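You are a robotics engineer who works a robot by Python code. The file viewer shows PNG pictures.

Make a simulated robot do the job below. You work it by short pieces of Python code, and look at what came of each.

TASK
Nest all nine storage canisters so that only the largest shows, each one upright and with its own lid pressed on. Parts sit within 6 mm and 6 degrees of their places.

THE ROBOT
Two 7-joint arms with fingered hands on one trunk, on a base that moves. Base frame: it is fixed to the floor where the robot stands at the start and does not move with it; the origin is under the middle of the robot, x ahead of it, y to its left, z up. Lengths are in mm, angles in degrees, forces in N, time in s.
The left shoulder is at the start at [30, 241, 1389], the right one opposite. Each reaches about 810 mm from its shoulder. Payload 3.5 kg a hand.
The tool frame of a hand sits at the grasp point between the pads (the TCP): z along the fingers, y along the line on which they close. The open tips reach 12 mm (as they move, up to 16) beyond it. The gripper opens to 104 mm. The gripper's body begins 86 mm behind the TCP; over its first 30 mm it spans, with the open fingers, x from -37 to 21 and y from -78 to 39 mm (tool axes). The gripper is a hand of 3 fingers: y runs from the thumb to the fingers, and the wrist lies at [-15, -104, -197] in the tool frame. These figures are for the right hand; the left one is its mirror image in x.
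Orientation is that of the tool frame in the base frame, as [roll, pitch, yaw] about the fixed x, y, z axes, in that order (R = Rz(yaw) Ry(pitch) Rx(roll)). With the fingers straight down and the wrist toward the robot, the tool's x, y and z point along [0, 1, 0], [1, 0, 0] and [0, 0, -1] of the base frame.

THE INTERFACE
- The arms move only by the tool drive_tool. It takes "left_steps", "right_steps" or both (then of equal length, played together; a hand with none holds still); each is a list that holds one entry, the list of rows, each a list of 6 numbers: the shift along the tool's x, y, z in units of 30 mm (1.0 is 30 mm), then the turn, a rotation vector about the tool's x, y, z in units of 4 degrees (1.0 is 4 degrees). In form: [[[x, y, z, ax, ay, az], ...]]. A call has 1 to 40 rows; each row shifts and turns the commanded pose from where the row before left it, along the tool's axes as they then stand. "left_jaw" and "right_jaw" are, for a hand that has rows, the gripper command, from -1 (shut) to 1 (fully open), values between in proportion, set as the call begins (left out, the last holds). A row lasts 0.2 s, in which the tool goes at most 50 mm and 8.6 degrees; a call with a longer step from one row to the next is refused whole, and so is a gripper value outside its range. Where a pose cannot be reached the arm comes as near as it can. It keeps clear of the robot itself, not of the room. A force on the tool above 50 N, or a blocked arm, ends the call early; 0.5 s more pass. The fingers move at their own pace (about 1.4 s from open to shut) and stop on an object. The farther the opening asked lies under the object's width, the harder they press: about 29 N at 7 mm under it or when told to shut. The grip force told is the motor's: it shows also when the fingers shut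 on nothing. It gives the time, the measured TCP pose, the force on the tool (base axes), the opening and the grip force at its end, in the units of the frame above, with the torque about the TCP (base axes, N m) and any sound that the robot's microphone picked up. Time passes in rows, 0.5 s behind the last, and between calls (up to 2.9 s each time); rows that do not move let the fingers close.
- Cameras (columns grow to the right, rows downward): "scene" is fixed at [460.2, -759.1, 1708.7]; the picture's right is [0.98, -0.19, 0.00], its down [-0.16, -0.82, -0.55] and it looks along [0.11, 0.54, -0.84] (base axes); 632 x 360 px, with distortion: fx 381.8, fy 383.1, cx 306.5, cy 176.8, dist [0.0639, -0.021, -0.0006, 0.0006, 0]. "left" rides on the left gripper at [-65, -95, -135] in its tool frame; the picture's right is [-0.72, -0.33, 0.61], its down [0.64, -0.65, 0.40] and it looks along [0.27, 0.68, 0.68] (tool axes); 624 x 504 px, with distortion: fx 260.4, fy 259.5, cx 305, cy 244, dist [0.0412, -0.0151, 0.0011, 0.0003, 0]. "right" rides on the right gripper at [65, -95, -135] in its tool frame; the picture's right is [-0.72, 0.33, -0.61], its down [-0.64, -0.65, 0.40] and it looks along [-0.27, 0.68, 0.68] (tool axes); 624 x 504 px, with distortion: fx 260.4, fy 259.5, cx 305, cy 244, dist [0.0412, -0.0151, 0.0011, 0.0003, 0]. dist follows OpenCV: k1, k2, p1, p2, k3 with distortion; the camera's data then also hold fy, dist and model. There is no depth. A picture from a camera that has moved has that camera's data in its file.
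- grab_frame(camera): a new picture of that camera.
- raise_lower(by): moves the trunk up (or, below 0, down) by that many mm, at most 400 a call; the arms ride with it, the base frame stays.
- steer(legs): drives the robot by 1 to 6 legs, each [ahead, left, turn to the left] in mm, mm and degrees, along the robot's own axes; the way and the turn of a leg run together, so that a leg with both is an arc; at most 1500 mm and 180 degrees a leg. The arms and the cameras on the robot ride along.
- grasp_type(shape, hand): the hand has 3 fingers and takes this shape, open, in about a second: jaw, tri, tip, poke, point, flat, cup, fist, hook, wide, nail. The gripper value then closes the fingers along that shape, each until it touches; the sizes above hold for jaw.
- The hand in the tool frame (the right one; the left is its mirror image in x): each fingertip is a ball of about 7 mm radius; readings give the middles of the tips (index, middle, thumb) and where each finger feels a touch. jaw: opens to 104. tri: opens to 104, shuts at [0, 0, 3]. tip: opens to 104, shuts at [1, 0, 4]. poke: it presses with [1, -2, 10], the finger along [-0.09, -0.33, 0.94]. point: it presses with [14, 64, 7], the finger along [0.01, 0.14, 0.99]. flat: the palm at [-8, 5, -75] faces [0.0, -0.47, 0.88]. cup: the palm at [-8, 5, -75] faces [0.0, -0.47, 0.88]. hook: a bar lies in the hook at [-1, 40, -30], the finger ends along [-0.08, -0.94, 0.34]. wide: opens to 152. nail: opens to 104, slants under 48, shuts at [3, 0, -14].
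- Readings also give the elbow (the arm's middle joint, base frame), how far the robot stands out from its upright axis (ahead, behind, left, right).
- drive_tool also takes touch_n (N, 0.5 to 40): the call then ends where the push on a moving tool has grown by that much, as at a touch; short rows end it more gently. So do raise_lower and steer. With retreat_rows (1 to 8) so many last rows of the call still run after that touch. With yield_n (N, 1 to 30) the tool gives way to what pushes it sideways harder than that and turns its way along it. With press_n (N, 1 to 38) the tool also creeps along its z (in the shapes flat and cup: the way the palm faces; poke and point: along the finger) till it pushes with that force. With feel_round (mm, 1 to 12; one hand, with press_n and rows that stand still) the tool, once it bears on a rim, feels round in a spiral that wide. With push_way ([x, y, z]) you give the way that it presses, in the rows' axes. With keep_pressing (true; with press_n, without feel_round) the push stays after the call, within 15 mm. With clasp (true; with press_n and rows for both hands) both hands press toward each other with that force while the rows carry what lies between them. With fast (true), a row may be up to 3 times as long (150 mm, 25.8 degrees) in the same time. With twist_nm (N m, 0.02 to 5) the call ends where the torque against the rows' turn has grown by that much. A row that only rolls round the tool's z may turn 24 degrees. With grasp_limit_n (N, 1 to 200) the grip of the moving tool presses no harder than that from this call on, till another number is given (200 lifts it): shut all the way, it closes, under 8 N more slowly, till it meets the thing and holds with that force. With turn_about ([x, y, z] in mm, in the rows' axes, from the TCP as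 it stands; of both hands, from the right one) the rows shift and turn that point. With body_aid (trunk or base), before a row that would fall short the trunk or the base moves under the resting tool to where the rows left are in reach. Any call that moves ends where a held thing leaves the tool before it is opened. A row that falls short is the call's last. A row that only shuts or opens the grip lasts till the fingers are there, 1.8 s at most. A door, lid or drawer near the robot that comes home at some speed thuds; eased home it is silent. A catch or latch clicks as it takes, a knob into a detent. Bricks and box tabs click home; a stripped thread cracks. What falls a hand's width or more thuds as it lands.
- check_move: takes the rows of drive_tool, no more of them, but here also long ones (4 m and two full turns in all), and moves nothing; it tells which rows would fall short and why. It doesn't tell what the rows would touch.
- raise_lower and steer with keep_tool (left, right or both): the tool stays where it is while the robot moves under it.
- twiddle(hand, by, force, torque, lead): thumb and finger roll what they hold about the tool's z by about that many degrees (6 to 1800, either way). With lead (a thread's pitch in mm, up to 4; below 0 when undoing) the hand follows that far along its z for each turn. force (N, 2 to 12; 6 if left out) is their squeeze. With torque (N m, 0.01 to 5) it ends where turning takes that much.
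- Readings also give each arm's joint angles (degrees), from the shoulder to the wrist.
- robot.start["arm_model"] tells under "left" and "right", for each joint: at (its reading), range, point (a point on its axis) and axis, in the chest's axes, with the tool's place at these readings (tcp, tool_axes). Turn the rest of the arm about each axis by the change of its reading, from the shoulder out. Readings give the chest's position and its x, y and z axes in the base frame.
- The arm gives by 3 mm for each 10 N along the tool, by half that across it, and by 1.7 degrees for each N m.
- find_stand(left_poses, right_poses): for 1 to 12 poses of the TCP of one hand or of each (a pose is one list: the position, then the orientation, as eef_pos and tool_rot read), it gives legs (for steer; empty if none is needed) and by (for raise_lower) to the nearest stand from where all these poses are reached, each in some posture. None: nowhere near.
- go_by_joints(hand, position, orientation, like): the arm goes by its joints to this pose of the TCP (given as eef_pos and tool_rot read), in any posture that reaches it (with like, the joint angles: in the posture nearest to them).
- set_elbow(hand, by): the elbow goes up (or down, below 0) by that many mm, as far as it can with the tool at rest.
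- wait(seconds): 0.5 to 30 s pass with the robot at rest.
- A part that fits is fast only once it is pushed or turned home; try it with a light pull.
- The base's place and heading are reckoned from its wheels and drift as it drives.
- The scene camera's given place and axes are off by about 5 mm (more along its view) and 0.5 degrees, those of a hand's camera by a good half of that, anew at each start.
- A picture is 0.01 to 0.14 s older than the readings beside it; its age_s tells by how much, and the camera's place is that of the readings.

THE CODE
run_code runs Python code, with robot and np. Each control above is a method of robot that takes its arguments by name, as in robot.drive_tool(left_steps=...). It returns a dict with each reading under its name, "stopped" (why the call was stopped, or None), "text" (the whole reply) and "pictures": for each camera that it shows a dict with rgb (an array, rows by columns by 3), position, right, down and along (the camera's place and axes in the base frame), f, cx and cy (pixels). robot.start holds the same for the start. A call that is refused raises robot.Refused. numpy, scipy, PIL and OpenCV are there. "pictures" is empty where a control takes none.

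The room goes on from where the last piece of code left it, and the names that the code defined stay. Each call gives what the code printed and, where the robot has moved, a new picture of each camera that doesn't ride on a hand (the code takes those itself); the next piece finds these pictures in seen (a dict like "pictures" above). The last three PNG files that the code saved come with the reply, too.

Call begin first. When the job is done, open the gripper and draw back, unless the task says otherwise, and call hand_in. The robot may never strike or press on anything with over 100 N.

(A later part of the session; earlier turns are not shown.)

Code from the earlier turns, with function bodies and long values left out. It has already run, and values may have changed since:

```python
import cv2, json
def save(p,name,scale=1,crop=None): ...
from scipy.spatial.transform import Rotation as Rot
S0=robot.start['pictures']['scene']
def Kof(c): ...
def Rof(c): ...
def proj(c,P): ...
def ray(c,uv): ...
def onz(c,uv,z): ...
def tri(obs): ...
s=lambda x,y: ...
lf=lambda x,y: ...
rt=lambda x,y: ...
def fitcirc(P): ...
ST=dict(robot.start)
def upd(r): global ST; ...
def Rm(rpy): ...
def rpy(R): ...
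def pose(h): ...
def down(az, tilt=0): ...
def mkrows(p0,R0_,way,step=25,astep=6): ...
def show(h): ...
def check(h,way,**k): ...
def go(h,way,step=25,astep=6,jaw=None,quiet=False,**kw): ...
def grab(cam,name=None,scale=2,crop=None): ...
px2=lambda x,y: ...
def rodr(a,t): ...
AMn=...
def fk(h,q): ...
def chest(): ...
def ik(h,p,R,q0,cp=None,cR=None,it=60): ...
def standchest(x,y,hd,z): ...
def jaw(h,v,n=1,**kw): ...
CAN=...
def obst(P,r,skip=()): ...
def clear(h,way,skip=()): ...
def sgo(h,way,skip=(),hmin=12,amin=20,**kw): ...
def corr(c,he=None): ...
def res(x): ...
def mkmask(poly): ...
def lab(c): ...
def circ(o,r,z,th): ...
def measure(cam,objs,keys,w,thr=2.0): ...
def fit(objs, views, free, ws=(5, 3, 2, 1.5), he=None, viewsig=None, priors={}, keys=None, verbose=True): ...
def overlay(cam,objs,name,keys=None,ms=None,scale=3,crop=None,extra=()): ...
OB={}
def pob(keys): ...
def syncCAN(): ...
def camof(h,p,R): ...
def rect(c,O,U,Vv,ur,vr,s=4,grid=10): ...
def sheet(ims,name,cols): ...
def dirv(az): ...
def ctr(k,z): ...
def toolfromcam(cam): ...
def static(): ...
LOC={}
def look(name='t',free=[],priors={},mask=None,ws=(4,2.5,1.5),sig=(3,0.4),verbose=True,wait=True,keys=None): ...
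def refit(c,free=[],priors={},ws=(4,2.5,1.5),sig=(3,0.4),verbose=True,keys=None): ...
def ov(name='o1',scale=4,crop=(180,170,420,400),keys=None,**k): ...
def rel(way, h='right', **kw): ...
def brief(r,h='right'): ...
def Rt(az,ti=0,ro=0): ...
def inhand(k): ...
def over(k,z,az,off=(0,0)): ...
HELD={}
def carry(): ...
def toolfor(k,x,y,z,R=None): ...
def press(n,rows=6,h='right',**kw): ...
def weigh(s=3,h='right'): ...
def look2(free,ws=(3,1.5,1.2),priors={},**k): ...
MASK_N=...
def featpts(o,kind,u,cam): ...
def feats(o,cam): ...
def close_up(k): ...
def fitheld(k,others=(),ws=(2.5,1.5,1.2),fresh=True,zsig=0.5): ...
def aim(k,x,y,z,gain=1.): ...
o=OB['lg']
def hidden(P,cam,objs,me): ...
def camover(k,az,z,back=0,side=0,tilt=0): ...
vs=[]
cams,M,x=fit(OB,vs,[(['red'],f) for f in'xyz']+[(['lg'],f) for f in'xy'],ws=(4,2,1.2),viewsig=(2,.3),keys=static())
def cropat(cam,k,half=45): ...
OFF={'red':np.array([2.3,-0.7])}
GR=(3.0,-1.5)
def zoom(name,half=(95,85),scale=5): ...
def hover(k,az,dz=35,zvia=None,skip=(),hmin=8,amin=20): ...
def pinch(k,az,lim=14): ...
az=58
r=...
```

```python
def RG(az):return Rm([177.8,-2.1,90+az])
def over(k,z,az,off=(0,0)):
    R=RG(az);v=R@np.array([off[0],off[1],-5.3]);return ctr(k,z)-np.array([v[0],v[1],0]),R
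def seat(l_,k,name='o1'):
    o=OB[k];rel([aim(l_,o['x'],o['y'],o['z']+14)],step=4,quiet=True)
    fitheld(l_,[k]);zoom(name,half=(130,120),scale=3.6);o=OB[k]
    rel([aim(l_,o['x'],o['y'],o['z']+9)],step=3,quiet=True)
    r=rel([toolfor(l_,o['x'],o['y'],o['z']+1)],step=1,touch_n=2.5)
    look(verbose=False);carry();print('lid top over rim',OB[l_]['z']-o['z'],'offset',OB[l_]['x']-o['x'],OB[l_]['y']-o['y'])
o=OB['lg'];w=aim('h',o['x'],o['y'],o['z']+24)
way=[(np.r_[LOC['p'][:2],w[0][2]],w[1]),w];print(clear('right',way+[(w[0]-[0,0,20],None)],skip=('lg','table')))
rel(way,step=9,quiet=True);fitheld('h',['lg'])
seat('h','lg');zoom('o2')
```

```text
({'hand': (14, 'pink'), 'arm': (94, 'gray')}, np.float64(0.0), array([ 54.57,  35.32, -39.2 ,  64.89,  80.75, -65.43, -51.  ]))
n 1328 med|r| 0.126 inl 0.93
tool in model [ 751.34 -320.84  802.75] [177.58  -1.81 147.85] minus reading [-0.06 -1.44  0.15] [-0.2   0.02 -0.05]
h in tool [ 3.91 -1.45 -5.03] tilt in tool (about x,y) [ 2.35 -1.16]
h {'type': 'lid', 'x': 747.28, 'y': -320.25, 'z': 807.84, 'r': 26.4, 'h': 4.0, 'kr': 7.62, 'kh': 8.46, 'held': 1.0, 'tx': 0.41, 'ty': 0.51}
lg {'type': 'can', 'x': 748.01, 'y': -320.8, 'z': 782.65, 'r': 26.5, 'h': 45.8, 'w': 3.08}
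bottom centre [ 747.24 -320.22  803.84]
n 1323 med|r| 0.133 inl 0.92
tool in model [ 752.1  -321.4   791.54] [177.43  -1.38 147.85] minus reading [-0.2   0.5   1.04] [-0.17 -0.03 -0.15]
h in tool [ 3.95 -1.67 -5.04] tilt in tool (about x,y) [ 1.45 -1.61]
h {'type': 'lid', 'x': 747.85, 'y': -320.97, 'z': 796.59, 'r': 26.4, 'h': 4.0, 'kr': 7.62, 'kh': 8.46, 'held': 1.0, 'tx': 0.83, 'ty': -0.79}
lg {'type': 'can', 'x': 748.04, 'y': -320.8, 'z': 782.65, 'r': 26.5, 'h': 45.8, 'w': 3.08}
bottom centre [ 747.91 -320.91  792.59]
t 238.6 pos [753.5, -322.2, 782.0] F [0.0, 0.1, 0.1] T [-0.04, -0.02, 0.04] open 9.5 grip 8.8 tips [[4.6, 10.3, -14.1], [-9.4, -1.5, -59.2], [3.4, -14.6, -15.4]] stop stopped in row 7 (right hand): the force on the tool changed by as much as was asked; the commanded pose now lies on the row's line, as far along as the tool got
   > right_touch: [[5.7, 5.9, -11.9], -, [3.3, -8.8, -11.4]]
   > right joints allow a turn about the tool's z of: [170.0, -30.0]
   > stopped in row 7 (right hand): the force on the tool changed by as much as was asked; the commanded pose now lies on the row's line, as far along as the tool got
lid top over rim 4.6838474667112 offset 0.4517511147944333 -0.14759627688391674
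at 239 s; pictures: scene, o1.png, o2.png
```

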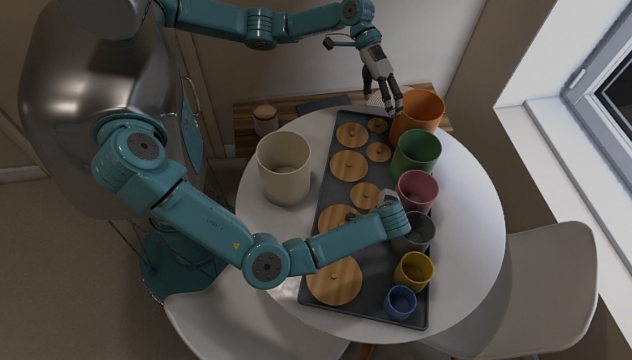

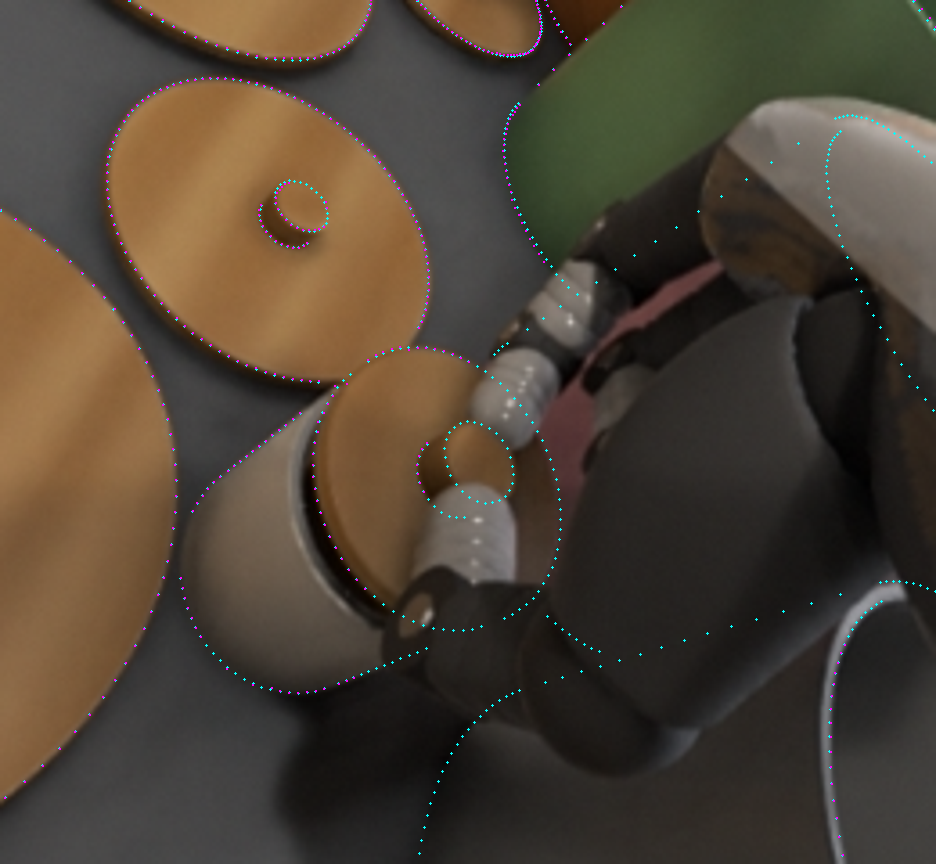

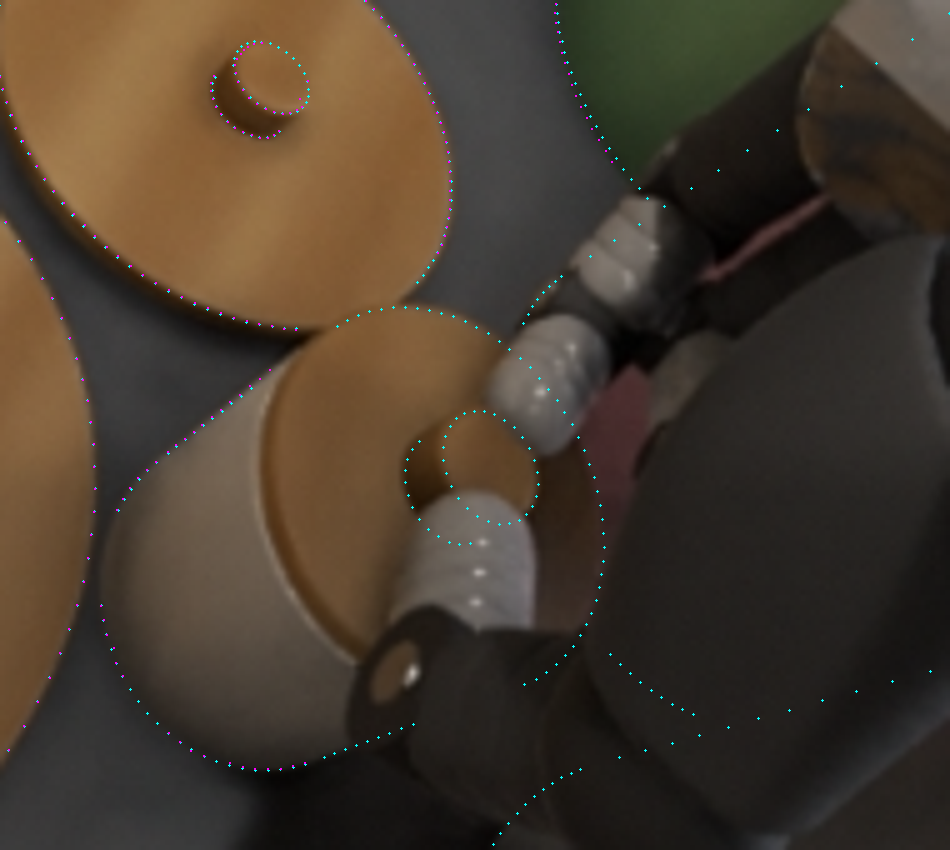

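```python
def snap(ns=(14,20,27)):
    for n in ns:
        r=press(n,rows=7)
        if 'snap' in r['text']:return True
    return False
ok=snap();print('snapped',ok)
def relieve(lim):
    r=press(3,rows=10,right_jaw=-1,grasp_limit_n=lim);look(verbose=False);return r
if ok:
    relieve(18);carry()
    hv=HELD['h'];close_up('lg');HELD['lg']=hv;OB['lg']['held']=True;fitheld('lg',fresh=False)
    r=rel([(LOC['p']+[0,0,10],None)],step=2.5);weigh(4);fitheld('lg');zoom('o1')
```

```text
t 240.7 pos [752.4, -321.9, 781.0] F [-1.5, -2.8, 14.3] T [-0.1, 0.09, -0.03] open 10.4 grip 13.8 tips [[2.8, 10.7, -14.2], [-9.4, -1.5, -59.2], [3.2, -14.0, -14.6]] stop None
   > right_mean force: [-1.27, -1.69, 11.01]
   > right_touch: [[4.9, 6.7, -9.2], -, [3.0, -11.1, -9.8]]
   > right joints allow a turn about the tool's z of: [170.0, -30.0]
   > heard: snap
snapped True
t 242.9 pos [752.2, -321.7, 781.5] F [-0.2, -0.3, 4.0] T [-0.02, 0.0, -0.02] open 9.9 grip 18.3 tips [[2.8, 10.7, -14.2], [-9.4, -1.5, -59.2], [3.2, -14.0, -14.6]] stop None
   > right_mean force: [-0.83, -0.38, 4.32]
   > right_touch: [[4.5, 5.8, -9.9], -, [3.2, -9.2, -10.1]]
   > right joints allow a turn about the tool's z of: [170.0, -30.0]
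n 1334 med|r| 0.127 inl 0.93
tool in model [ 752.81 -321.4   781.18] [178.59  -1.45 147.79] minus reading [ 0.61  0.3  -0.22] [-0.28  0.11 -0.1 ]
lg in tool [ 4.29 -0.18 -4.93] tilt in tool (about x,y) [ 2.22 -0.94]
lg {'type': 'closed', 'x': 749.12, 'y': -319.43, 'z': 786.21, 'r': 26.5, 'h': 50.0, 'kr': 7.7, 'kh': 8.5, 'tx': -0.42, 'ty': 0.87, 'extra': 9.0, 'held': 1.0}
bottom centre [ 748.37 -319.8   736.22]
t 244.5 pos [752.0, -321.5, 790.0] F [0.6, -0.3, -0.2] T [-0.01, -0.02, 0.03] open 8.9 grip 8.2 tips [[3.2, 10.3, -13.7], [-9.4, -1.5, -59.2], [0.9, -15.7, -14.0]] stop None
   > right_touch: [[4.6, 6.4, -11.8], -, [2.4, -9.4, -12.8]]
   > right joints allow a turn about the tool's z of: [170.0, -30.0]
mean force [0.01, 0.03, -0.5] grip 7.9 open 9.0
n 1328 med|r| 0.122 inl 0.94
tool in model [ 752.25 -321.32  789.73] [178.55  -1.48 147.83] minus reading [ 0.15  0.28 -0.07] [-0.14  0.06 -0.07]
lg in tool [ 4.73 -1.06 -4.79] tilt in tool (about x,y) [ 1.23 -1.69]
lg {'type': 'closed', 'x': 747.73, 'y': -319.86, 'z': 794.61, 'r': 26.5, 'h': 50.0, 'kr': 7.7, 'kh': 8.5, 'tx': 0.07, 'ty': -0.3, 'extra': 9.0, 'held': 1.0}
bottom centre [ 747.99 -319.81  744.61]
at 249 s; pictures: scene, o1.png
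```

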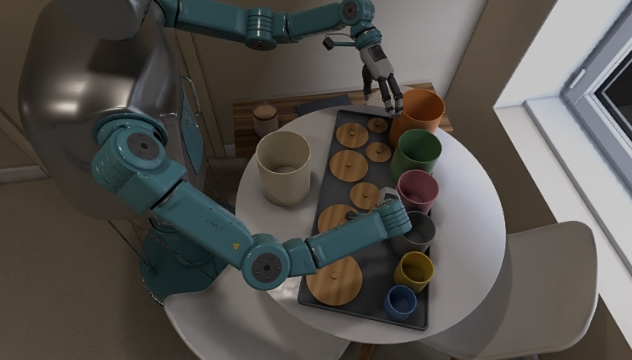

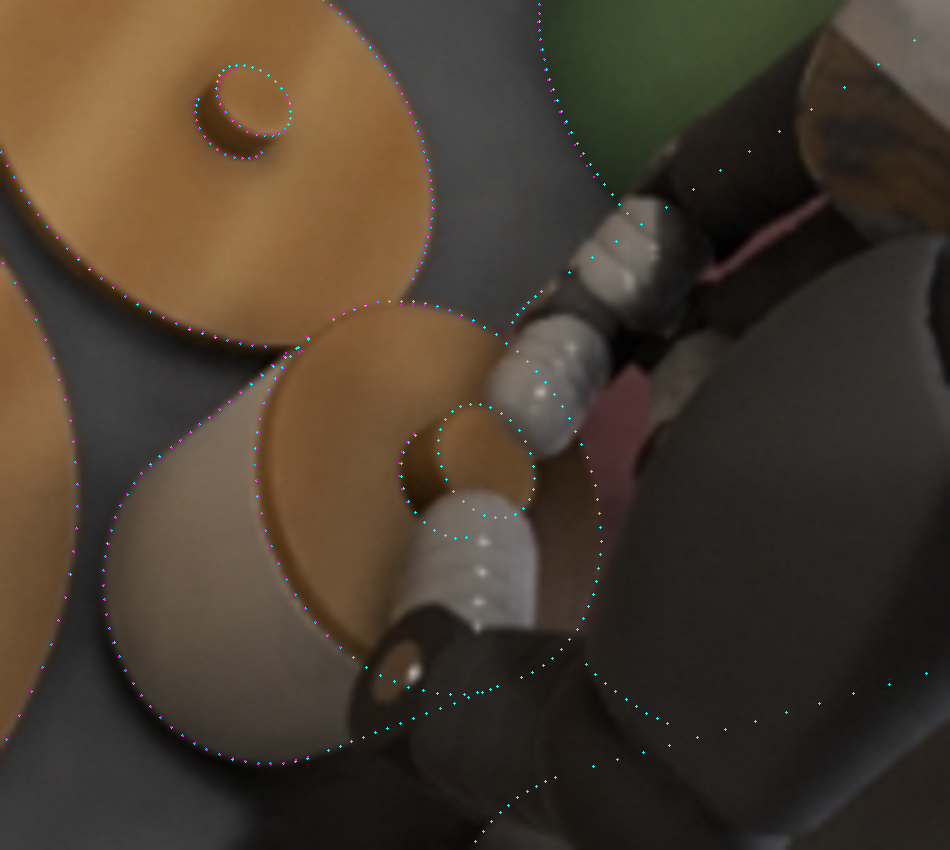

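```python
def setdown(k,dz,tn=2.5):
    r=rel([(LOC['p']-[0,0,dz],None)],step=1.2,touch_n=tn,quiet=True);print('touch' if r['stopped'] else 'NO TOUCH',r['right_eef_pos'],r['right_contact_force']);return r
def letgo(k,up=12):
    r=jaw('right',-0.58);rel([(LOC['p']+[0,0,up],None)],step=4,quiet=True);HELD.pop(k,None);OB[k].pop('held',None);OB[k].update(tx=0.,ty=0.)
setdown('lg',12);letgo('lg');OB['lg']['z']=786.7
look(verbose=False,free=[(['lg'],f) for f in'xy']);pob(['lg'])
GR=(2.0,-1.5)
def pinch(k,az,lim=14):
    z=OB[k]['z']
    rel([over(k,z+4,az,GR)],step=8,quiet=True);look(verbose=False,free=[([k],f) for f in'xy'],ws=(2,1.5))
    rel([over(k,z-2,az,GR)],step=4,quiet=True)
    r=rel([over(k,z-9.5,az,GR)],step=1,touch_n=2.5,quiet=True);print('touch' if r['stopped'] else 'NO TOUCH',r['right_eef_pos'],r.get('right_touch'))
    look(verbose=False,ws=(2,1.5));inhand(k)
    press(3,rows=6,right_jaw=-1,grasp_limit_n=6)
    p=LOC['p'].copy();r=rel([(p+[0,0,1.6],None)],step=1,hold=2,quiet=True);LOC['p']=p;print('relieved',r['right_mean force'])
    r=jaw('right',-1,n=3,grasp_limit_n=lim);brief(r)
    look(verbose=False,free=[([k],f) for f in'xy'],ws=(3,1.5));v=inhand(k);HELD[k]=(v,0);OB[k]['held']=True;OB[k].update(tx=0.,ty=0.);return r
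pinch('lg',az,24)
r=rel([(LOC['p']+[0,0,8],None)],step=2);weigh(4);fitheld('lg');zoom('o1')
```

```text
touch [753.0, -320.9, 782.0] [0.0, 0.9, 0.3]
lg {'type': 'closed', 'x': 746.41, 'y': -321.92, 'z': 786.7, 'r': 26.5, 'h': 50.0, 'kr': 7.7, 'kh': 8.5, 'tx': 0.0, 'ty': 0.0, 'extra': 9.0}
touch [752.2, -318.9, 782.1] [None, None, [0.4, -19.4, -8.3]]
lg in tool [ 2.04 -1.89 -4.67] tilt in tool (about x,y) [ 2.06 -1.99]
t 261.2 pos [751.0, -318.6, 780.9] F [-0.5, -0.6, 3.8] T [0.0, 0.02, -0.01] open 10.4 grip 6.0 tips [[2.8, 12.4, -13.2], [-8.0, -3.7, -58.4], [3.1, -14.1, -15.7]] stop None
   > right_mean force: [-0.17, -0.2, 3.42]
   > right_touch: [[4.6, 7.1, -11.0], -, [3.9, -8.7, -11.8]]
   > right joints allow a turn about the tool's z of: [170.0, -30.0]
relieved [-0.43, -0.18, 0.74]
t 263.2 pos [751.3, -318.5, 782.5] F [0.5, 0.0, 1.5] T [0.0, 0.03, -0.01] open 8.8 grip 22.7 tips [[2.7, 11.4, -13.5], [-8.0, -3.7, -58.4], [1.9, -14.3, -15.1]] stop None
   > right_mean force: [0.15, 0.02, 0.72]
   > right_touch: [[5.1, 7.2, -9.5], -, [4.5, -9.1, -11.1]]
   > right joints allow a turn about the tool's z of: [170.0, -30.0]
lg in tool [ 3.72 -0.29 -4.74] tilt in tool (about x,y) [ 2.1  -2.02]
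t 265.0 pos [750.7, -319.0, 788.1] F [-0.3, 0.3, -1.0] T [0.01, -0.03, 0.0] open 8.4 grip 23.1 tips [[3.4, 11.1, -13.2], [-8.0, -3.7, -58.4], [2.7, -13.5, -14.9]] stop None
   > right_touch: [[5.1, 7.2, -8.8], -, [4.0, -8.4, -10.4]]
   > right joints allow a turn about the tool's z of: [170.0, -30.0]
mean force [-0.01, 0.03, -0.46] grip 22.4 open 8.4
n 1319 med|r| 0.128 inl 0.94
tool in model [ 750.47 -318.92  789.37] [177.9   -1.97 147.85] minus reading [ 0.07 -0.92 -0.83] [-0.24 -0.   -0.05]
lg in tool [ 3.8  -0.41 -4.66] tilt in tool (about x,y) [ 2.99 -2.8 ]
lg {'type': 'closed', 'x': 747.08, 'y': -317.48, 'z': 794.14, 'r': 26.5, 'h': 50.0, 'kr': 7.7, 'kh': 8.5, 'tx': -1.2, 'ty': -0.22, 'extra': 9.0, 'held': 1.0}
bottom centre [ 747.28 -318.53  744.15]
at 270 s; pictures: scene, o1.png
```

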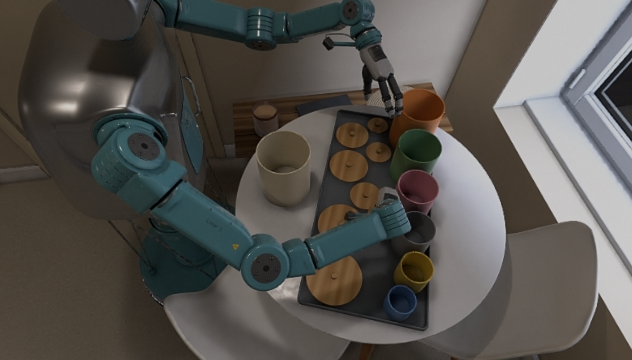

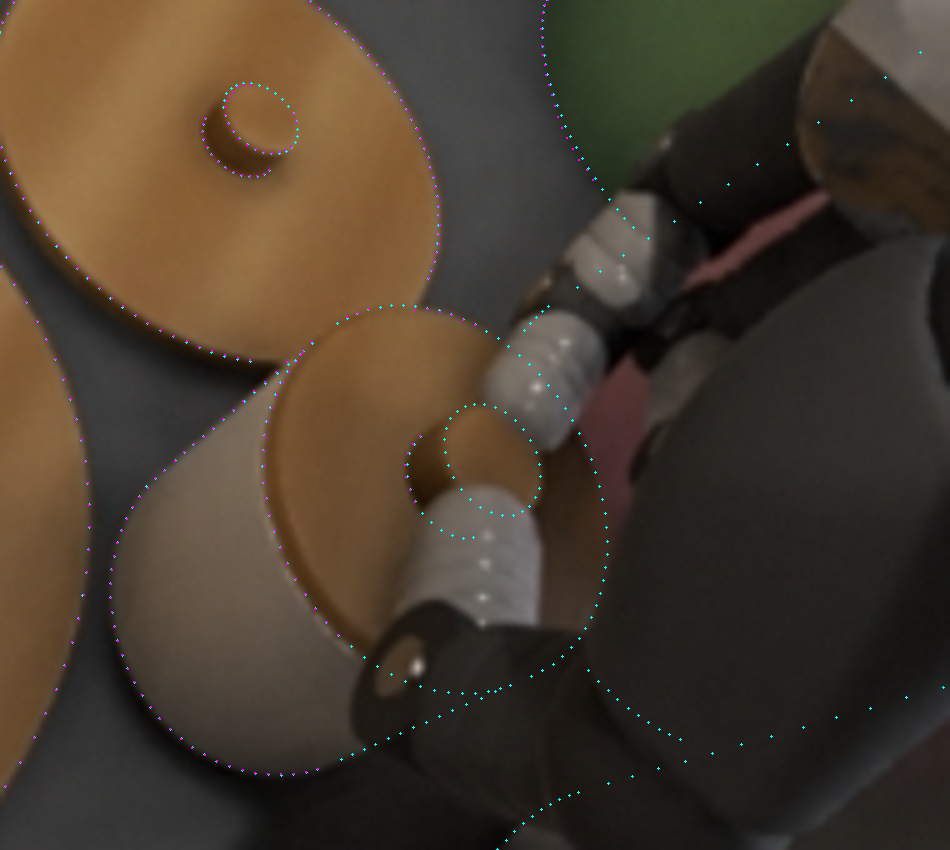

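```python
GR=(0.6,-1.0)
def azof(R):return np.degrees(np.arctan2(R[1,1],R[0,1]))
def turnoffs(d):
    for k in OFF:OFF[k]=(Rm([0,0,d])@np.r_[OFF[k],0])[:2]
def heldclear(k,way,skip=()):
    p,R=LOC['p'],LOC['R'];o=OB[k];worst=(1e9,'')
    for p1,R1 in way:
        R1=R if R1 is None else R1
        for t in np.linspace(0,1,15)[1:]:
            c=p+(p1-p)*t+R1@HELD[k][0]
            for j,(x,y,r_,zt) in CAN.items():
                if j==k or j in skip:continue
                worst=min(worst,(round(max(np.hypot(c[0]-x,c[1]-y)-r_-o['r'],c[2]-o['h']-zt),1),j))
        p,R=np.array(p1),R1
    return worst
def transport(k,j,az2,zb,step=9,astep=2.5,gap=14,via=()):
    # zb: height of the held thing's bottom on the way
    o=OB[k];t_=OB[j];syncCAN();R1=Rot.from_rotvec(-np.radians([o['tx'],o['ty'],0])).as_matrix()@LOC['R'];d=az2-azof(R1);R2=Rm([0,0,d])@R1
    hh=o['h']+(3 if o['type']=='lid' else 0)
    way=[toolfor(k,o['x'],o['y'],max(zb+hh,o['z']),R1)]+[toolfor(k,x,y,zb+hh,Rm([0,0,d*(i+1)/(len(via)+1)])@R1) for i,(x,y) in enumerate(via)]+[toolfor(k,t_['x'],t_['y'],zb+hh,R2),toolfor(k,t_['x'],t_['y'],t_['z']+gap+hh,R2)]
    wr=[(unworld(p),None if R is None else unworldR(R)) for p,R in way]
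    t=check('right',wr);w,e,q=clear('right',wr,skip=(k,'table'));hc=heldclear(k,way);print(t.split('\n')[0],w,hc,q)
    if 'fall short' in t or w['hand'][0]<6 or w['arm'][0]<15 or hc[0]<5:print('NOT MOVED');return False
    o['tx']=o['ty']=0.
    for w_ in way:
        r=rel([w_],step=step,astep=astep,quiet=True)
        if r['stopped'] or 'out of reach' in r['text']:brief(r);return False
    if o['type']!='lid':turnoffs(d)
    brief(r);return True
unworld=lambda p:np.array(p);unworldR=lambda R:R
if transport('lg','blue',-20,848):
    fitheld('lg',['blue']);zoom('o1',half=(130,120),scale=3.8)
print(OFF)
```

```text
every row is in reach {'hand': (16, 'pink'), 'arm': (121, 'gray')} (np.float64(11.3), 'gray') [ 39.62  60.7  -25.61  88.99  44.51 -61.53  36.33]
t 280.4 pos [734.0, -551.4, 857.6] F [0.5, -0.7, -0.9] T [-0.02, 0.0, -0.03] open 8.4 grip 22.6 tips [[2.9, 11.4, -13.1], [-8.0, -3.7, -58.4], [2.7, -13.5, -14.9]] stop None
   > right_touch: [[5.0, 5.8, -9.4], -, [5.0, -9.0, -10.4]]
   > right joints allow a turn about the tool's z of: [110.0, -80.0]
n 562 med|r| 0.105 inl 0.99
tool in model [ 734.5  -550.72  858.93] [177.29  -2.85  70.56] minus reading [0.5  0.58 1.13] [0.02 0.2  0.07]
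lg in tool [ 3.95 -0.86 -4.89] tilt in tool (about x,y) [ 2.97 -3.16]
lg {'type': 'closed', 'x': 734.71, 'y': -546.87, 'z': 863.97, 'r': 26.5, 'h': 50.0, 'kr': 7.7, 'kh': 8.5, 'tx': -0.21, 'ty': 0.35, 'extra': 9.0, 'held': 1.0}
blue {'type': 'can', 'x': 733.26, 'y': -547.26, 'z': 800.57, 'r': 33.0, 'h': 63.8, 'w': 3.08}
bottom centre [ 734.4  -547.05  813.97]
{'red': array([-0.2, -2.4])}
at 281 s; pictures: scene, o1.png
```

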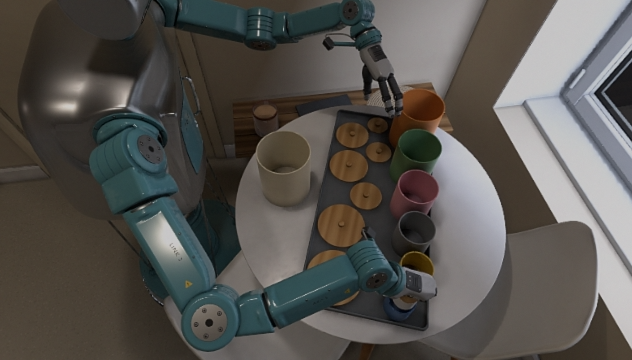

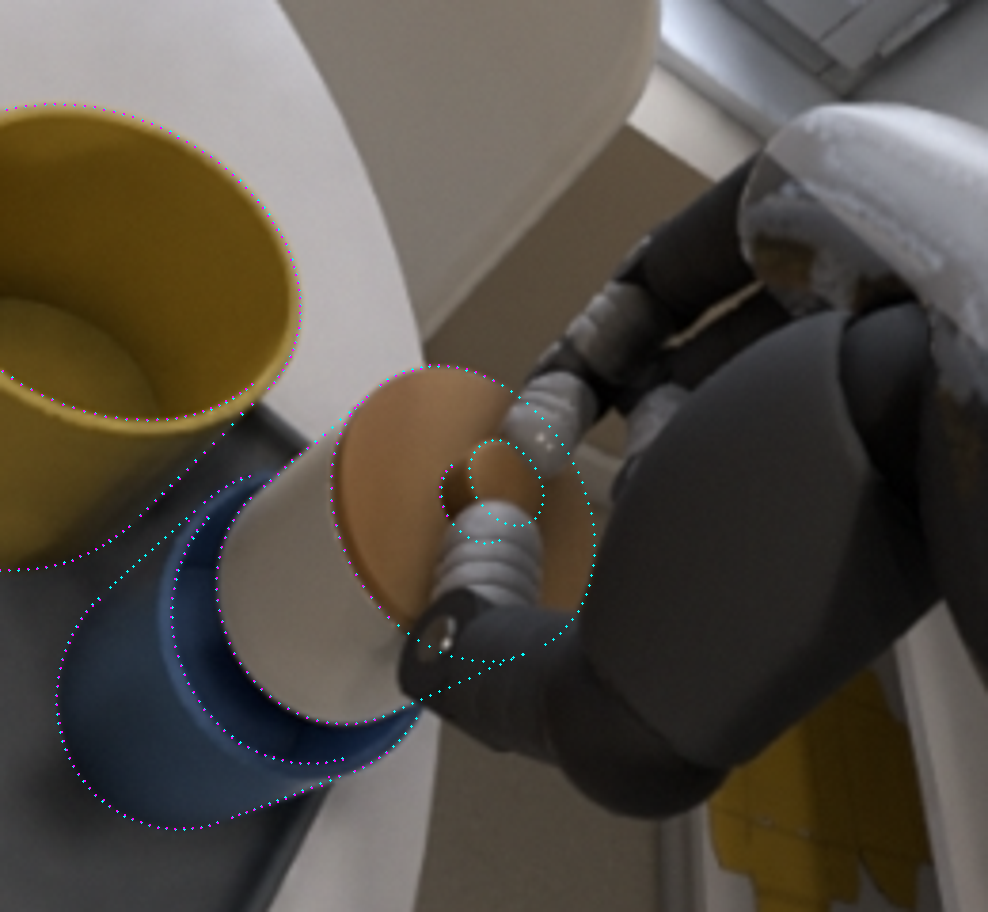

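```python
def insert(k,j,bias=(0,0)):
    o=OB[j];h=OB[k]['h']
    rel([aim(k,o['x'],o['y'],o['z']+h+5)],step=4,quiet=True);fitheld(k,[j]);o=OB[j]
    rel([aim(k,o['x'],o['y'],o['z']+h+2)],step=3,quiet=True)
    r=rel([toolfor(k,o['x'],o['y'],o['z']+12)],step=4,touch_n=2.5,quiet=True)
    if r['stopped']:brief(r);look();return False
    OB[k].update(inside=j,only=('top','seam','ktop','kbot'))
    look(verbose=False);carry();refit(LOC['raw'],free=[([k],f) for f in'xy']+[([j],f) for f in'xy'],ws=(2,1.5,1.2),verbose=False);HELD[k]=(inhand(k),0);o=OB[j]
    print('offset',OB[k]['x']-o['x'],OB[k]['y']-o['y'])
    rel([toolfor(k,o['x']+bias[0],o['y']+bias[1],o['z']+6)],step=3,quiet=True)
    r=rel([toolfor(k,o['x']+bias[0],o['y']+bias[1],o['z']-15)],step=1.5,touch_n=2.5)
    look(verbose=False);carry();print('lid top under rim',o['z']-OB[k]['z'],'offset',OB[k]['x']-o['x'],OB[k]['y']-o['y']);return True
def inspect(k,j,views,z=None):
    vs=[];z=z or OB[j]['z']+95
    for a_,bk in views:
        w=camover(j,a_,z,bk,tilt=-8);w=(unworld(w[0]),unworldR(w[1]))
        r=sgo('right',[(np.r_[pose('right')[0][:2],w[0][2]],None),w] if not vs else [w],quiet=True)
        if r:look(verbose=False,keys=[a for a in static() if a not in(k,j)]);vs.append(LOC['raw'])
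    OB[k].update(x=OB[j]['x'],y=OB[j]['y'],z=OB[j]['z']-11.5,tx=0.,ty=0.,only=('top','ktop','kbot'),inside=j)
    cams,M,x=fit(OB,vs,[([j],f) for f in'xy'],ws=(5,2,1.2),viewsig=(2,.3),keys=[a for a in static() if a!=k],verbose=False)
    best=None
    for dx,dy in((0,0),(2.5,0),(-2.5,0),(0,2.5),(0,-2.5)):
        OB[k].update(x=OB[j]['x']+dx,y=OB[j]['y']+dy,z=OB[j]['z']-11.5);sc=sum(len(m['u']) and m['wt'].sum() for c in cams for m in measure(c,OB,[k],1.5))
        if best is None or sc>best[0]:best=(sc,dx,dy)
    OB[k].update(x=OB[j]['x']+best[1],y=OB[j]['y']+best[2])
    cams,M,x=fit(OB,vs,[([k],f) for f in'xyz']+[([j],f) for f in'xy'],ws=(3,2,1.2),viewsig=(2,.3),keys=static(),priors={(k,'z'):(OB[j]['z']-11.5,0.3)})
    d=np.array([OB[k]['x']-OB[j]['x'],OB[k]['y']-OB[j]['y']]);print('offset',d,'lid top under rim',OB[j]['z']-OB[k]['z'])
    for i,c in enumerate(cams):
        hf=int(OB[j]['r']*1.6+8);overlay(c,OB,'o%d'%(i+1),keys=[k,j],ms=M[i],scale=360/hf,crop=cropat(c,j,hf))
    return d
def release(k,j,lift=1.8,gentle=True):
    if lift:rel([(LOC['p']+[0,0,lift],None)],step=1,quiet=True)
    if gentle:jaw('right',-1,n=2,grasp_limit_n=4)
    r=jaw('right',-0.62);brief(r)
    rel([(LOC['p']+[0,0,25],None)],step=6,quiet=True);HELD.pop(k,None);OB[k].pop('held',None)
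if insert('lg','blue'):
    zoom('o3');release('lg','blue');d=inspect('lg','blue',((-20,50),(20,50)))
```

```text
n 555 med|r| 0.106 inl 0.98
tool in model [ 733.47 -551.46  851.19] [176.94  -3.38  70.57] minus reading [ 0.97  0.44 -0.31] [-0.01  0.04 -0.03]
lg in tool [ 3.95 -0.86 -4.84] tilt in tool (about x,y) [ 2.92 -3.14]
lg {'type': 'closed', 'x': 733.63, 'y': -547.64, 'z': 856.21, 'r': 26.5, 'h': 50.0, 'kr': 7.7, 'kh': 8.5, 'tx': 0.18, 'ty': -0.21, 'extra': 9.0, 'held': 1.0}
blue {'type': 'can', 'x': 733.2, 'y': -547.38, 'z': 800.57, 'r': 33.0, 'h': 63.8, 'w': 3.08}
bottom centre [ 733.81 -547.49  806.21]
lg in tool [ 3.88 -1.3  -4.88] tilt in tool (about x,y) [ 3.05 -2.94]
offset -0.6261028290970216 0.5344124085869453
t 289.0 pos [733.5, -552.0, 792.1] F [0.5, -0.6, 0.6] T [0.02, 0.01, 0.03] open 8.2 grip 23.5 tips [[2.9, 11.4, -13.1], [-8.0, -3.7, -58.4], [2.7, -13.5, -14.9]] stop stopped in row 9 (right hand): the force on the tool changed by as much as was asked; the commanded pose now lies on the row's line, as far along as the tool got
   > right_touch: [[3.4, 5.8, -8.6], -, [3.8, -10.4, -11.0]]
   > right joints allow a turn about the tool's z of: [100.0, -70.0]
   > stopped in row 9 (right hand): the force on the tool changed by as much as was asked; the commanded pose now lies on the row's line, as far along as the tool got
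lid top under rim 3.06290361582478 offset 0.10986892546281979 -0.5175937916450266
t 292.3 pos [732.8, -551.7, 794.1] F [0.1, -0.4, 1.6] T [0.02, 0.05, 0.0] open 20.3 grip 0.0 tips [[2.3, 15.3, -12.0], [-7.4, -3.9, -59.4], [2.7, -20.4, -15.0]] stop None
   > right_mean force: [0.16, -0.25, 0.5]
   > right_touch: [-, -, [1.3, -35.0, -10.3]]
   > right joints allow a turn about the tool's z of: [100.0, -70.0]
n 995 med|r| 0.156 inl 0.92
offset [ 3.03 -2.  ] lid top under rim 11.424327296680758
at 298 s; pictures: scene, o3.png, o1.png, o2.png
```

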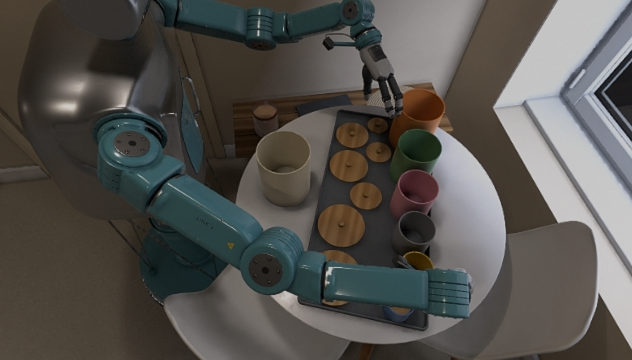

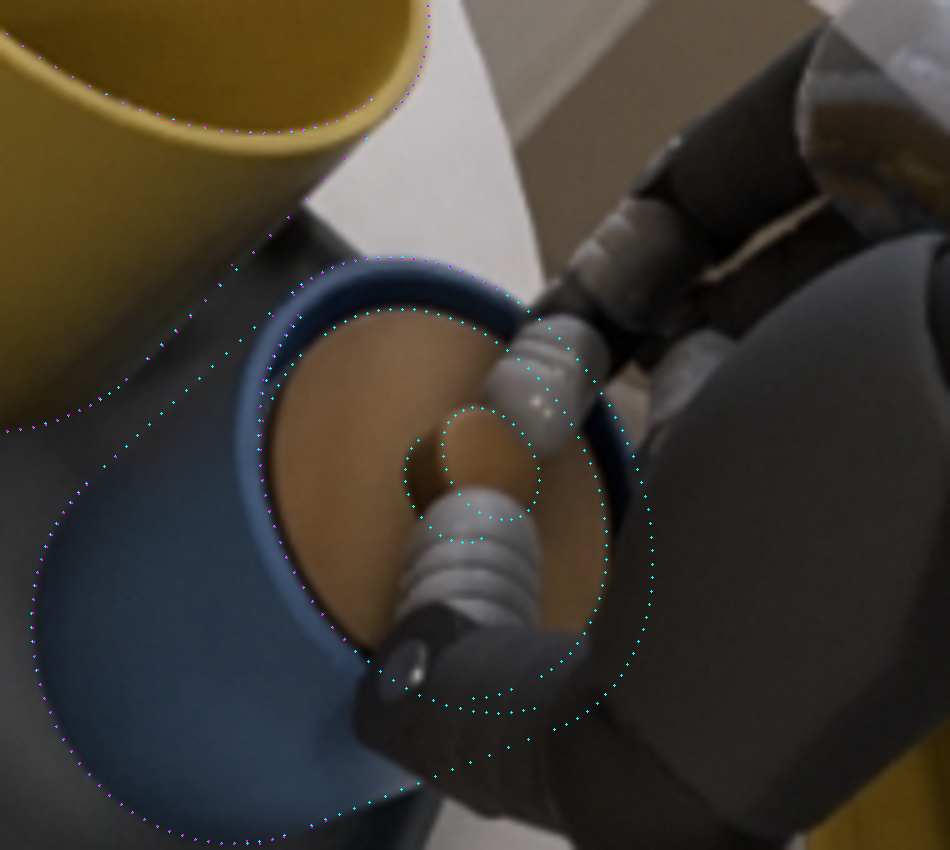

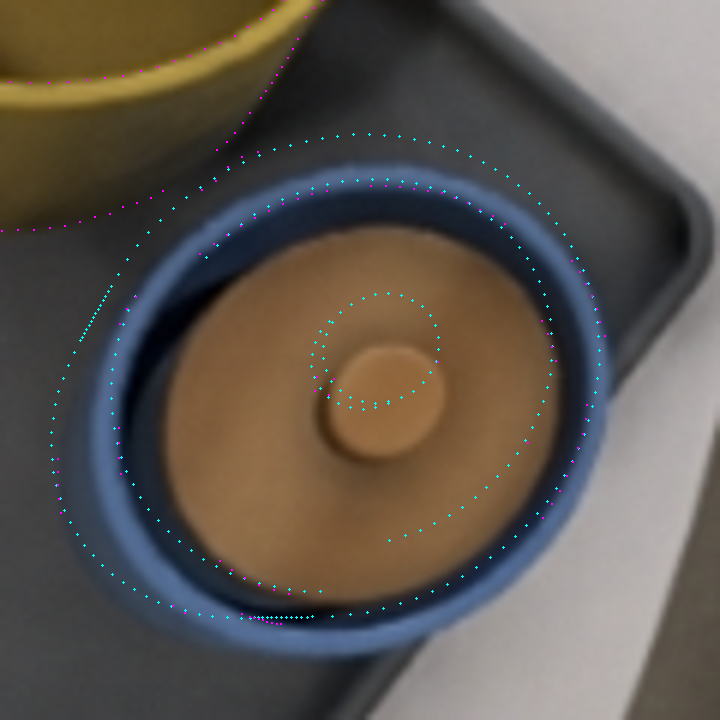

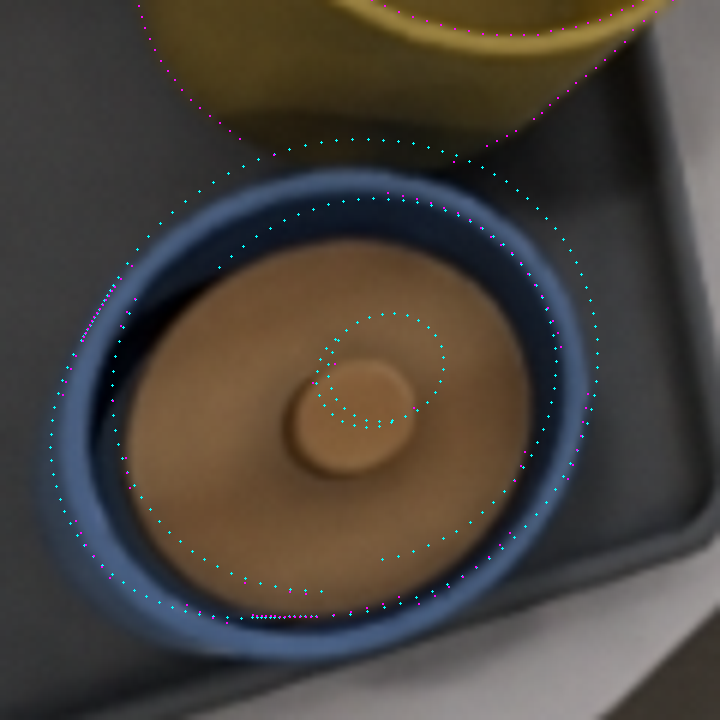

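```python
def gradimg(c):
    if 'gx' not in c:
        L=cv2.GaussianBlur(lab(c),(0,0),0.8);c['gx']=cv2.Sobel(L,cv2.CV_32F,1,0,ksize=3)/8;c['gy']=cv2.Sobel(L,cv2.CV_32F,0,1,ksize=3)/8
    return c['gx'],c['gy']
def search(k,cams,rad=10,st=1.):
    o=OB[k];D=np.array([(a,b,0) for a in np.arange(-rad,rad+.1,st) for b in np.arange(-rad,rad+.1,st)]);sc=np.zeros(len(D))
    for c in cams:
        gx,gy=gradimg(c)
        for kind,u in feats(o,c):
            P=featpts(o,kind,u,c);uv=proj(c,P);tg=proj(c,featpts(o,kind,u+1e-3,c))-uv;tg/=np.linalg.norm(tg,axis=1,keepdims=True)+1e-12
            ok=~hidden(P,c,OB,k)&(uv[:,0]>15)&(uv[:,0]<608)&(uv[:,1]>15)&(uv[:,1]<488)
            if c.get('mask') is not None:ii=np.clip(np.round(uv).astype(int),0,[623,503]);ok&=~c['mask'][ii[:,1],ii[:,0]]
            if not ok.any():continue
            Q=proj(c,(P[ok][None]+D[:,None]).reshape(-1,3)).reshape(len(D),-1,2);ii=np.clip(np.round(Q).astype(int),0,[623,503])
            g=gx[ii[...,1],ii[...,0]]*tg[ok][None,:,1,None]-gy[ii[...,1],ii[...,0]]*tg[ok][None,:,0,None]
            sc+=np.minimum(np.linalg.norm(g,axis=2),8).sum(1)
    d=D[sc.argmax()];o['x']+=d[0];o['y']+=d[1];return d[:2]
def inspect(k,j,views,z=None,vs=None):
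    global VS
    z=z or OB[j]['z']+95
    if vs is None:
      vs=[]
      for a_,bk in views:
        w=camover(j,a_,z,bk,tilt=-8);w=(unworld(w[0]),unworldR(w[1]))
        r=sgo('right',[(np.r_[pose('right')[0][:2],w[0][2]],None),w] if not vs else [w],quiet=True)
        if r:look(verbose=False,keys=[a for a in static() if a not in(k,j)]);vs.append(LOC['raw'])
    VS=vs
    OB[k].update(z=OB[j]['z']-11.5,tx=0.,ty=0.,only=('top','ktop','kbot'),inside=j)
    cams,M,x=fit(OB,vs,[],ws=(3,1.5),viewsig=(2,.3),keys=[a for a in static() if a not in(k,j)],verbose=False)
    print('outer moved',search(j,cams));OB[k].update(x=OB[j]['x'],y=OB[j]['y']);search(k,cams,5,0.5)
    cams,M,x=fit(OB,vs,[([k],f) for f in'xyz']+[([j],f) for f in'xy'],ws=(2,1.2),viewsig=(2,.3),keys=static(),priors={(k,'z'):(OB[j]['z']-11.5,0.3)})
    d=np.array([OB[k]['x']-OB[j]['x'],OB[k]['y']-OB[j]['y']]);print('offset',d,'lid top under rim',OB[j]['z']-OB[k]['z']);pob([j])
    for i,c in enumerate(cams):
        hf=int(OB[j]['r']*1.6+8);overlay(c,OB,'o%d'%(i+1),keys=[k,j],ms=M[i],scale=360/hf,crop=cropat(c,j,hf))
    return d
d=inspect('lg','blue',None,vs=[LOC['raw']])
```

```text
outer moved [-4. -3.]
n 772 med|r| 0.153 inl 0.98
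offset [ 0.54 -2.24] lid top under rim 11.347959419659901
blue {'type': 'can', 'x': 729.63, 'y': -550.8, 'z': 800.57, 'r': 33.0, 'h': 63.8, 'w': 3.08}
at 298 s; pictures: o1.png
```

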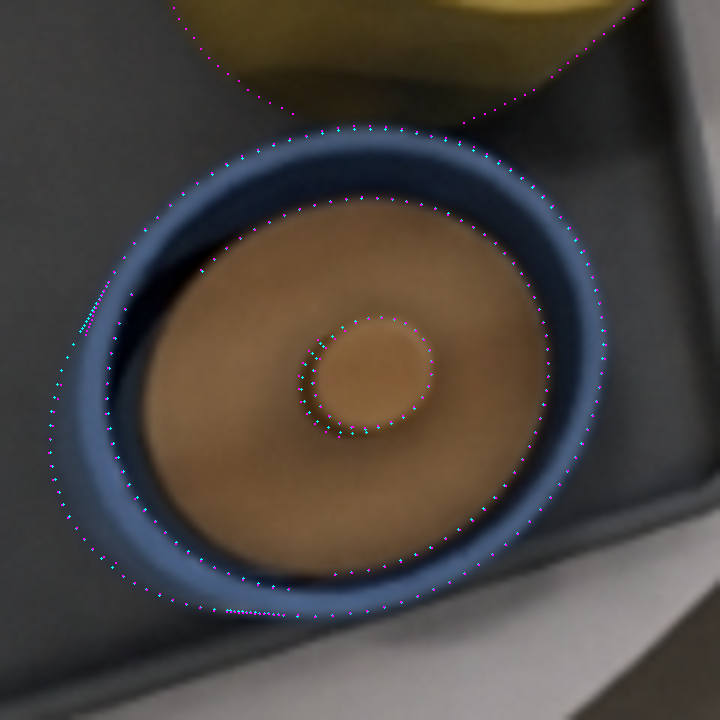

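```python
def absorb(k,d):
    for a in OFF:OFF[a]=OFF[a]+d
    OFF[k]=np.array(d);OB[k]['ghost']=True;syncCAN();print({a:b.round(1).tolist() for a,b in OFF.items()})
absorb('lg',d)
print('wall foot',onz(S0,[(205,158),(231,158),(150,155)],0))
show('left')
for p,a_,ti in(((680,20,1120),0,20),((700,60,1100),-10,20),((660,0,1100),-20,15)):
    w,e,q=clear('left',[(p,down(a_,ti))]);pts=fk('left',q)[2]@chest()[1].T+chest()[0];B=np.array([154.5,-66.6,0])
    print(w,e,q,(Rm([0,0,28])@(pts[3]-B))+B,(Rm([0,0,28])@(np.array(p)-B))+B)
cp,cR=chest();cp2=B+Rm([0,0,28])@(cp-B);cR2=Rm([0,0,28])@cR
for k,a_ in(('g',30),('g',60),('f',30),('e',20),('d',35),('c',30),('b',10),('blue',-20),('yellow',-15),('gray',0),('pink',10),('green',15),('orange',20)):
    q,e,el=ik('right',ctr(k,OB[k]['z']-5),RG(a_),ST['right_joint angles'],cp2,cR2);print(k,q,round(e,1),el,obst(el,58))
```

```text
{'red': [0.3, -4.6], 'lg': [0.5, -2.2]}
wall foot [[ 152.36  568.94    0.  ]
 [ 292.1   541.69    0.  ]
 [-140.73  646.57    0.  ]]
left t 298.1 pos [771.9, -131.6, 1011.0] rot [157.9, 0.1, 15.1] F [-0.5, -0.5, 0.0] T [-0.03, 0.01, -0.01] open 103.5 grip 0.0 elbow [516.6, 164.7, 1045.6] q [73.8, 2.1, -34.5, 63.8, 73.0, -70.6, -38.1] chest [216.8, -67.4, 1158.7] stop None
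{'hand': (177, 'green'), 'arm': (166, 'wall')} 0.0 [  87.47   22.16  -52.4   122.32   32.99 -114.16   64.26] [ 322.36  399.32 1111.59] [ 577.83  256.57 1120.  ]
{'hand': (177, 'green'), 'arm': (154, 'wall')} 0.0 [  69.87   23.25  -32.71  123.69   29.61 -106.2    39.59] [ 292.56  397.16 1035.5 ] [ 576.71  301.28 1100.  ]
{'hand': (181, 'green'), 'arm': (184, 'wall')} 0.1 [  74.22   17.39  -36.88  123.94   37.49 -110.04   41.64] [ 321.85  377.51 1050.14] [ 569.56  229.52 1100.  ]
g [ 50.42  24.46 -37.82  63.85  29.06 -51.35  21.42] 0.0 [ 569.11 -242.65  956.57] (np.float64(5.5604742258177495), 'beige')
g [ 56.17  22.72 -32.81  47.52  60.74 -51.6  -33.78] 0.0 [ 585.03 -226.55  977.12] (np.float64(21.905018820102057), 'beige')
f [ 34.5   40.62 -29.74  84.44  35.3  -52.3   20.64] 0.1 [ 535.86 -347.26  949.57] (np.float64(77.24308549580383), 'beige')
e [ 57.43  54.02 -74.5   37.1  131.58 -50.34 -41.69] 137.5 [ 582.05 -370.38 1026.13] (np.float64(142.45526237830532), 'beige')
d [ 71.77  23.3  -78.92  37.1   85.33 -47.3   -1.05] 99.3 [ 611.04 -202.66 1024.61] (np.float64(68.41702149576304), 'beige')
c [ 69.01  39.6  -88.84  37.1  124.2  -49.77 -29.83] 146.2 [ 610.57 -289.98 1027.17] (np.float64(99.01300577248398), 'beige')
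b [ 45.37  53.16 -44.52  37.1   94.97 -68.16 -21.34] 194.5 [ 564.29 -381.7  1007.33] (np.float64(137.27972566753797), 'beige')
blue [ 21.78  82.22 -42.1   37.1  123.38 -48.44 -14.44] 100.1 [ 509.11 -486.88 1101.24] (np.float64(273.7699347720362), 'beige')
yellow [ 60.16  78.96 -80.23  37.1  129.37 -47.05 -17.13] 96.2 [ 537.85 -465.21 1104.48] (np.float64(259.0281113728298), 'beige')
gray [ 60.58  69.55 -57.43  37.1  107.04 -58.47 -19.08] 101.2 [ 565.46 -431.77 1086.11] (np.float64(224.07686899082444), 'beige')
pink [ 74.52  57.71 -63.59  37.1   94.98 -62.15 -12.83] 95.8 [ 604.59 -373.57 1088.59] (np.float64(192.55636443218543), 'beige')
green [ 45.46  52.22 -24.79  85.58  43.07 -66.46  26.81] 0.0 [ 567.92 -381.68 1012.94] (np.float64(140.90819485150155), 'beige')
orange [ 67.46  31.46 -35.25  59.49  36.95 -65.12  19.31] 0.2 [ 617.38 -255.91 1033.38] (np.float64(91.56300465714585), 'beige')
at 298 s; pictures: none, as the robot has not moved
```

```python
def ik(h,p,R,q0,cp=None,cR=None,it=60):
    if cp is None: cp,cR=chest()
    pc=cR.T@(np.array(p,float)-cp);Rc=cR.T@R;q=np.array(q0,float);rng=AMn[h]['rng']
    for k in range(it):
        pp,RR,pts,axs=fk(h,q);e=np.r_[(pc-pp)/200,Rot.from_matrix(Rc@RR.T).as_rotvec()]
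        if np.linalg.norm(e)<1e-3:break
        J=np.r_[np.cross(axs,pp-pts).T/200,axs.T];free=np.ones(7,bool)
        for _ in range(2):
            Jf=J*free;dq=np.degrees(Jf.T@np.linalg.solve(Jf@Jf.T+1e-3*np.eye(6),e));dq*=min(1,10/np.abs(dq).max())
            bad=((q+dq<rng[:,0])|(q+dq>rng[:,1]))&free
            if not bad.any():break
            free&=~bad
        q=np.clip(q+dq,rng[:,0],rng[:,1])
    return q,np.linalg.norm(e)*200,cR@pts[3]+cp
r1=sgo('left',[((730,-70,1080),down(-45,20)),((670,0,1100),down(-20,18))])
r2=sgo('right',[((700,-500,980),down(-10))])
if r1 and r2:
    r=upd(robot.steer(legs=[[0,0,28]],touch_n=10));print(r['text'])
    upd(robot.wait(seconds=0.5));c=grab('right');c['mask']=MASK_N;overlay(corr(c),OB,'o1',keys=static(),scale=2)
```

```text
clear {'hand': (182, 'green'), 'arm': (182, 'wall')}
left t 300.4 pos [668.8, 2.6, 1100.2] rot [161.8, -0.2, 70.2] F [0.4, -0.6, -0.1] T [0.01, -0.01, 0.02] open 103.5 grip 0.1 elbow [505.3, 262.5, 1052.7] q [73.9, 20.4, -38.8, 125.0, 36.3, -105.3, 42.6] chest [216.3, -68.6, 1158.4] stop None
clear {'hand': (102, 'yellow'), 'arm': (186, 'chair')}
right t 302.1 pos [699.3, -499.6, 978.8] rot [180.0, -0.2, 79.9] F [0.3, 0.3, -0.7] T [0.03, 0.0, -0.01] open 19.5 grip 0.0 elbow [350.2, -575.2, 1067.9] q [50.1, 63.8, -21.3, 103.6, 54.7, -83.5, 30.7] chest [216.4, -68.6, 1158.5] stop None
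t: 306.4
left_eef_pos: [574.3, 234.5, 1099.7]
left_tool_rot: [162.0, -0.3, 98.3]
left_contact_force: [-0.3, 0.5, 0.1]
left_ft_torque: [0.01, -0.01, -0.04]
left_opening: 103.5
left_gripper_force: 0.1
left_shape: jaw
left_fingertips: [[-6.1, 58.3, 2.5], [11.0, 59.1, 3.7], [0.1, -59.1, 2.2]]
left_joint angles: [74.0, 20.4, -38.8, 124.8, 36.4, -105.3, 42.5]
left_elbow: [307.6, 389.5, 1051.0]
right_eef_pos: [839.4, -192.2, 977.4]
right_tool_rot: [-179.9, -0.1, 108.3]
right_contact_force: [0.3, 0.4, 1.0]
right_ft_torque: [0.01, 0.0, -0.01]
right_opening: 19.5
right_gripper_force: 0.0
right_shape: nail
right_fingertips: [[1.9, 17.0, -12.9], [-8.6, -3.9, -46.8], [3.0, -17.5, -14.2]]
right_joint angles: [50.2, 63.7, -21.3, 103.3, 54.8, -83.6, 30.3]
right_elbow: [567.5, -427.8, 1064.7]
trunk travel left (down, up): [-253.0, 501.0]
robot x, y, heading: [158.7, -68.8, 28.3]
stands out: [604.0, 240.0, 399.0, 579.0]
chest position: [208.7, -39.5, 1158.1]
chest axes: [[0.8681, 0.4671, -0.168], [-0.4738, 0.8806, -0.0001], [0.1478, 0.0797, 0.9858]]
at 307 s; pictures: scene, o1.png
```

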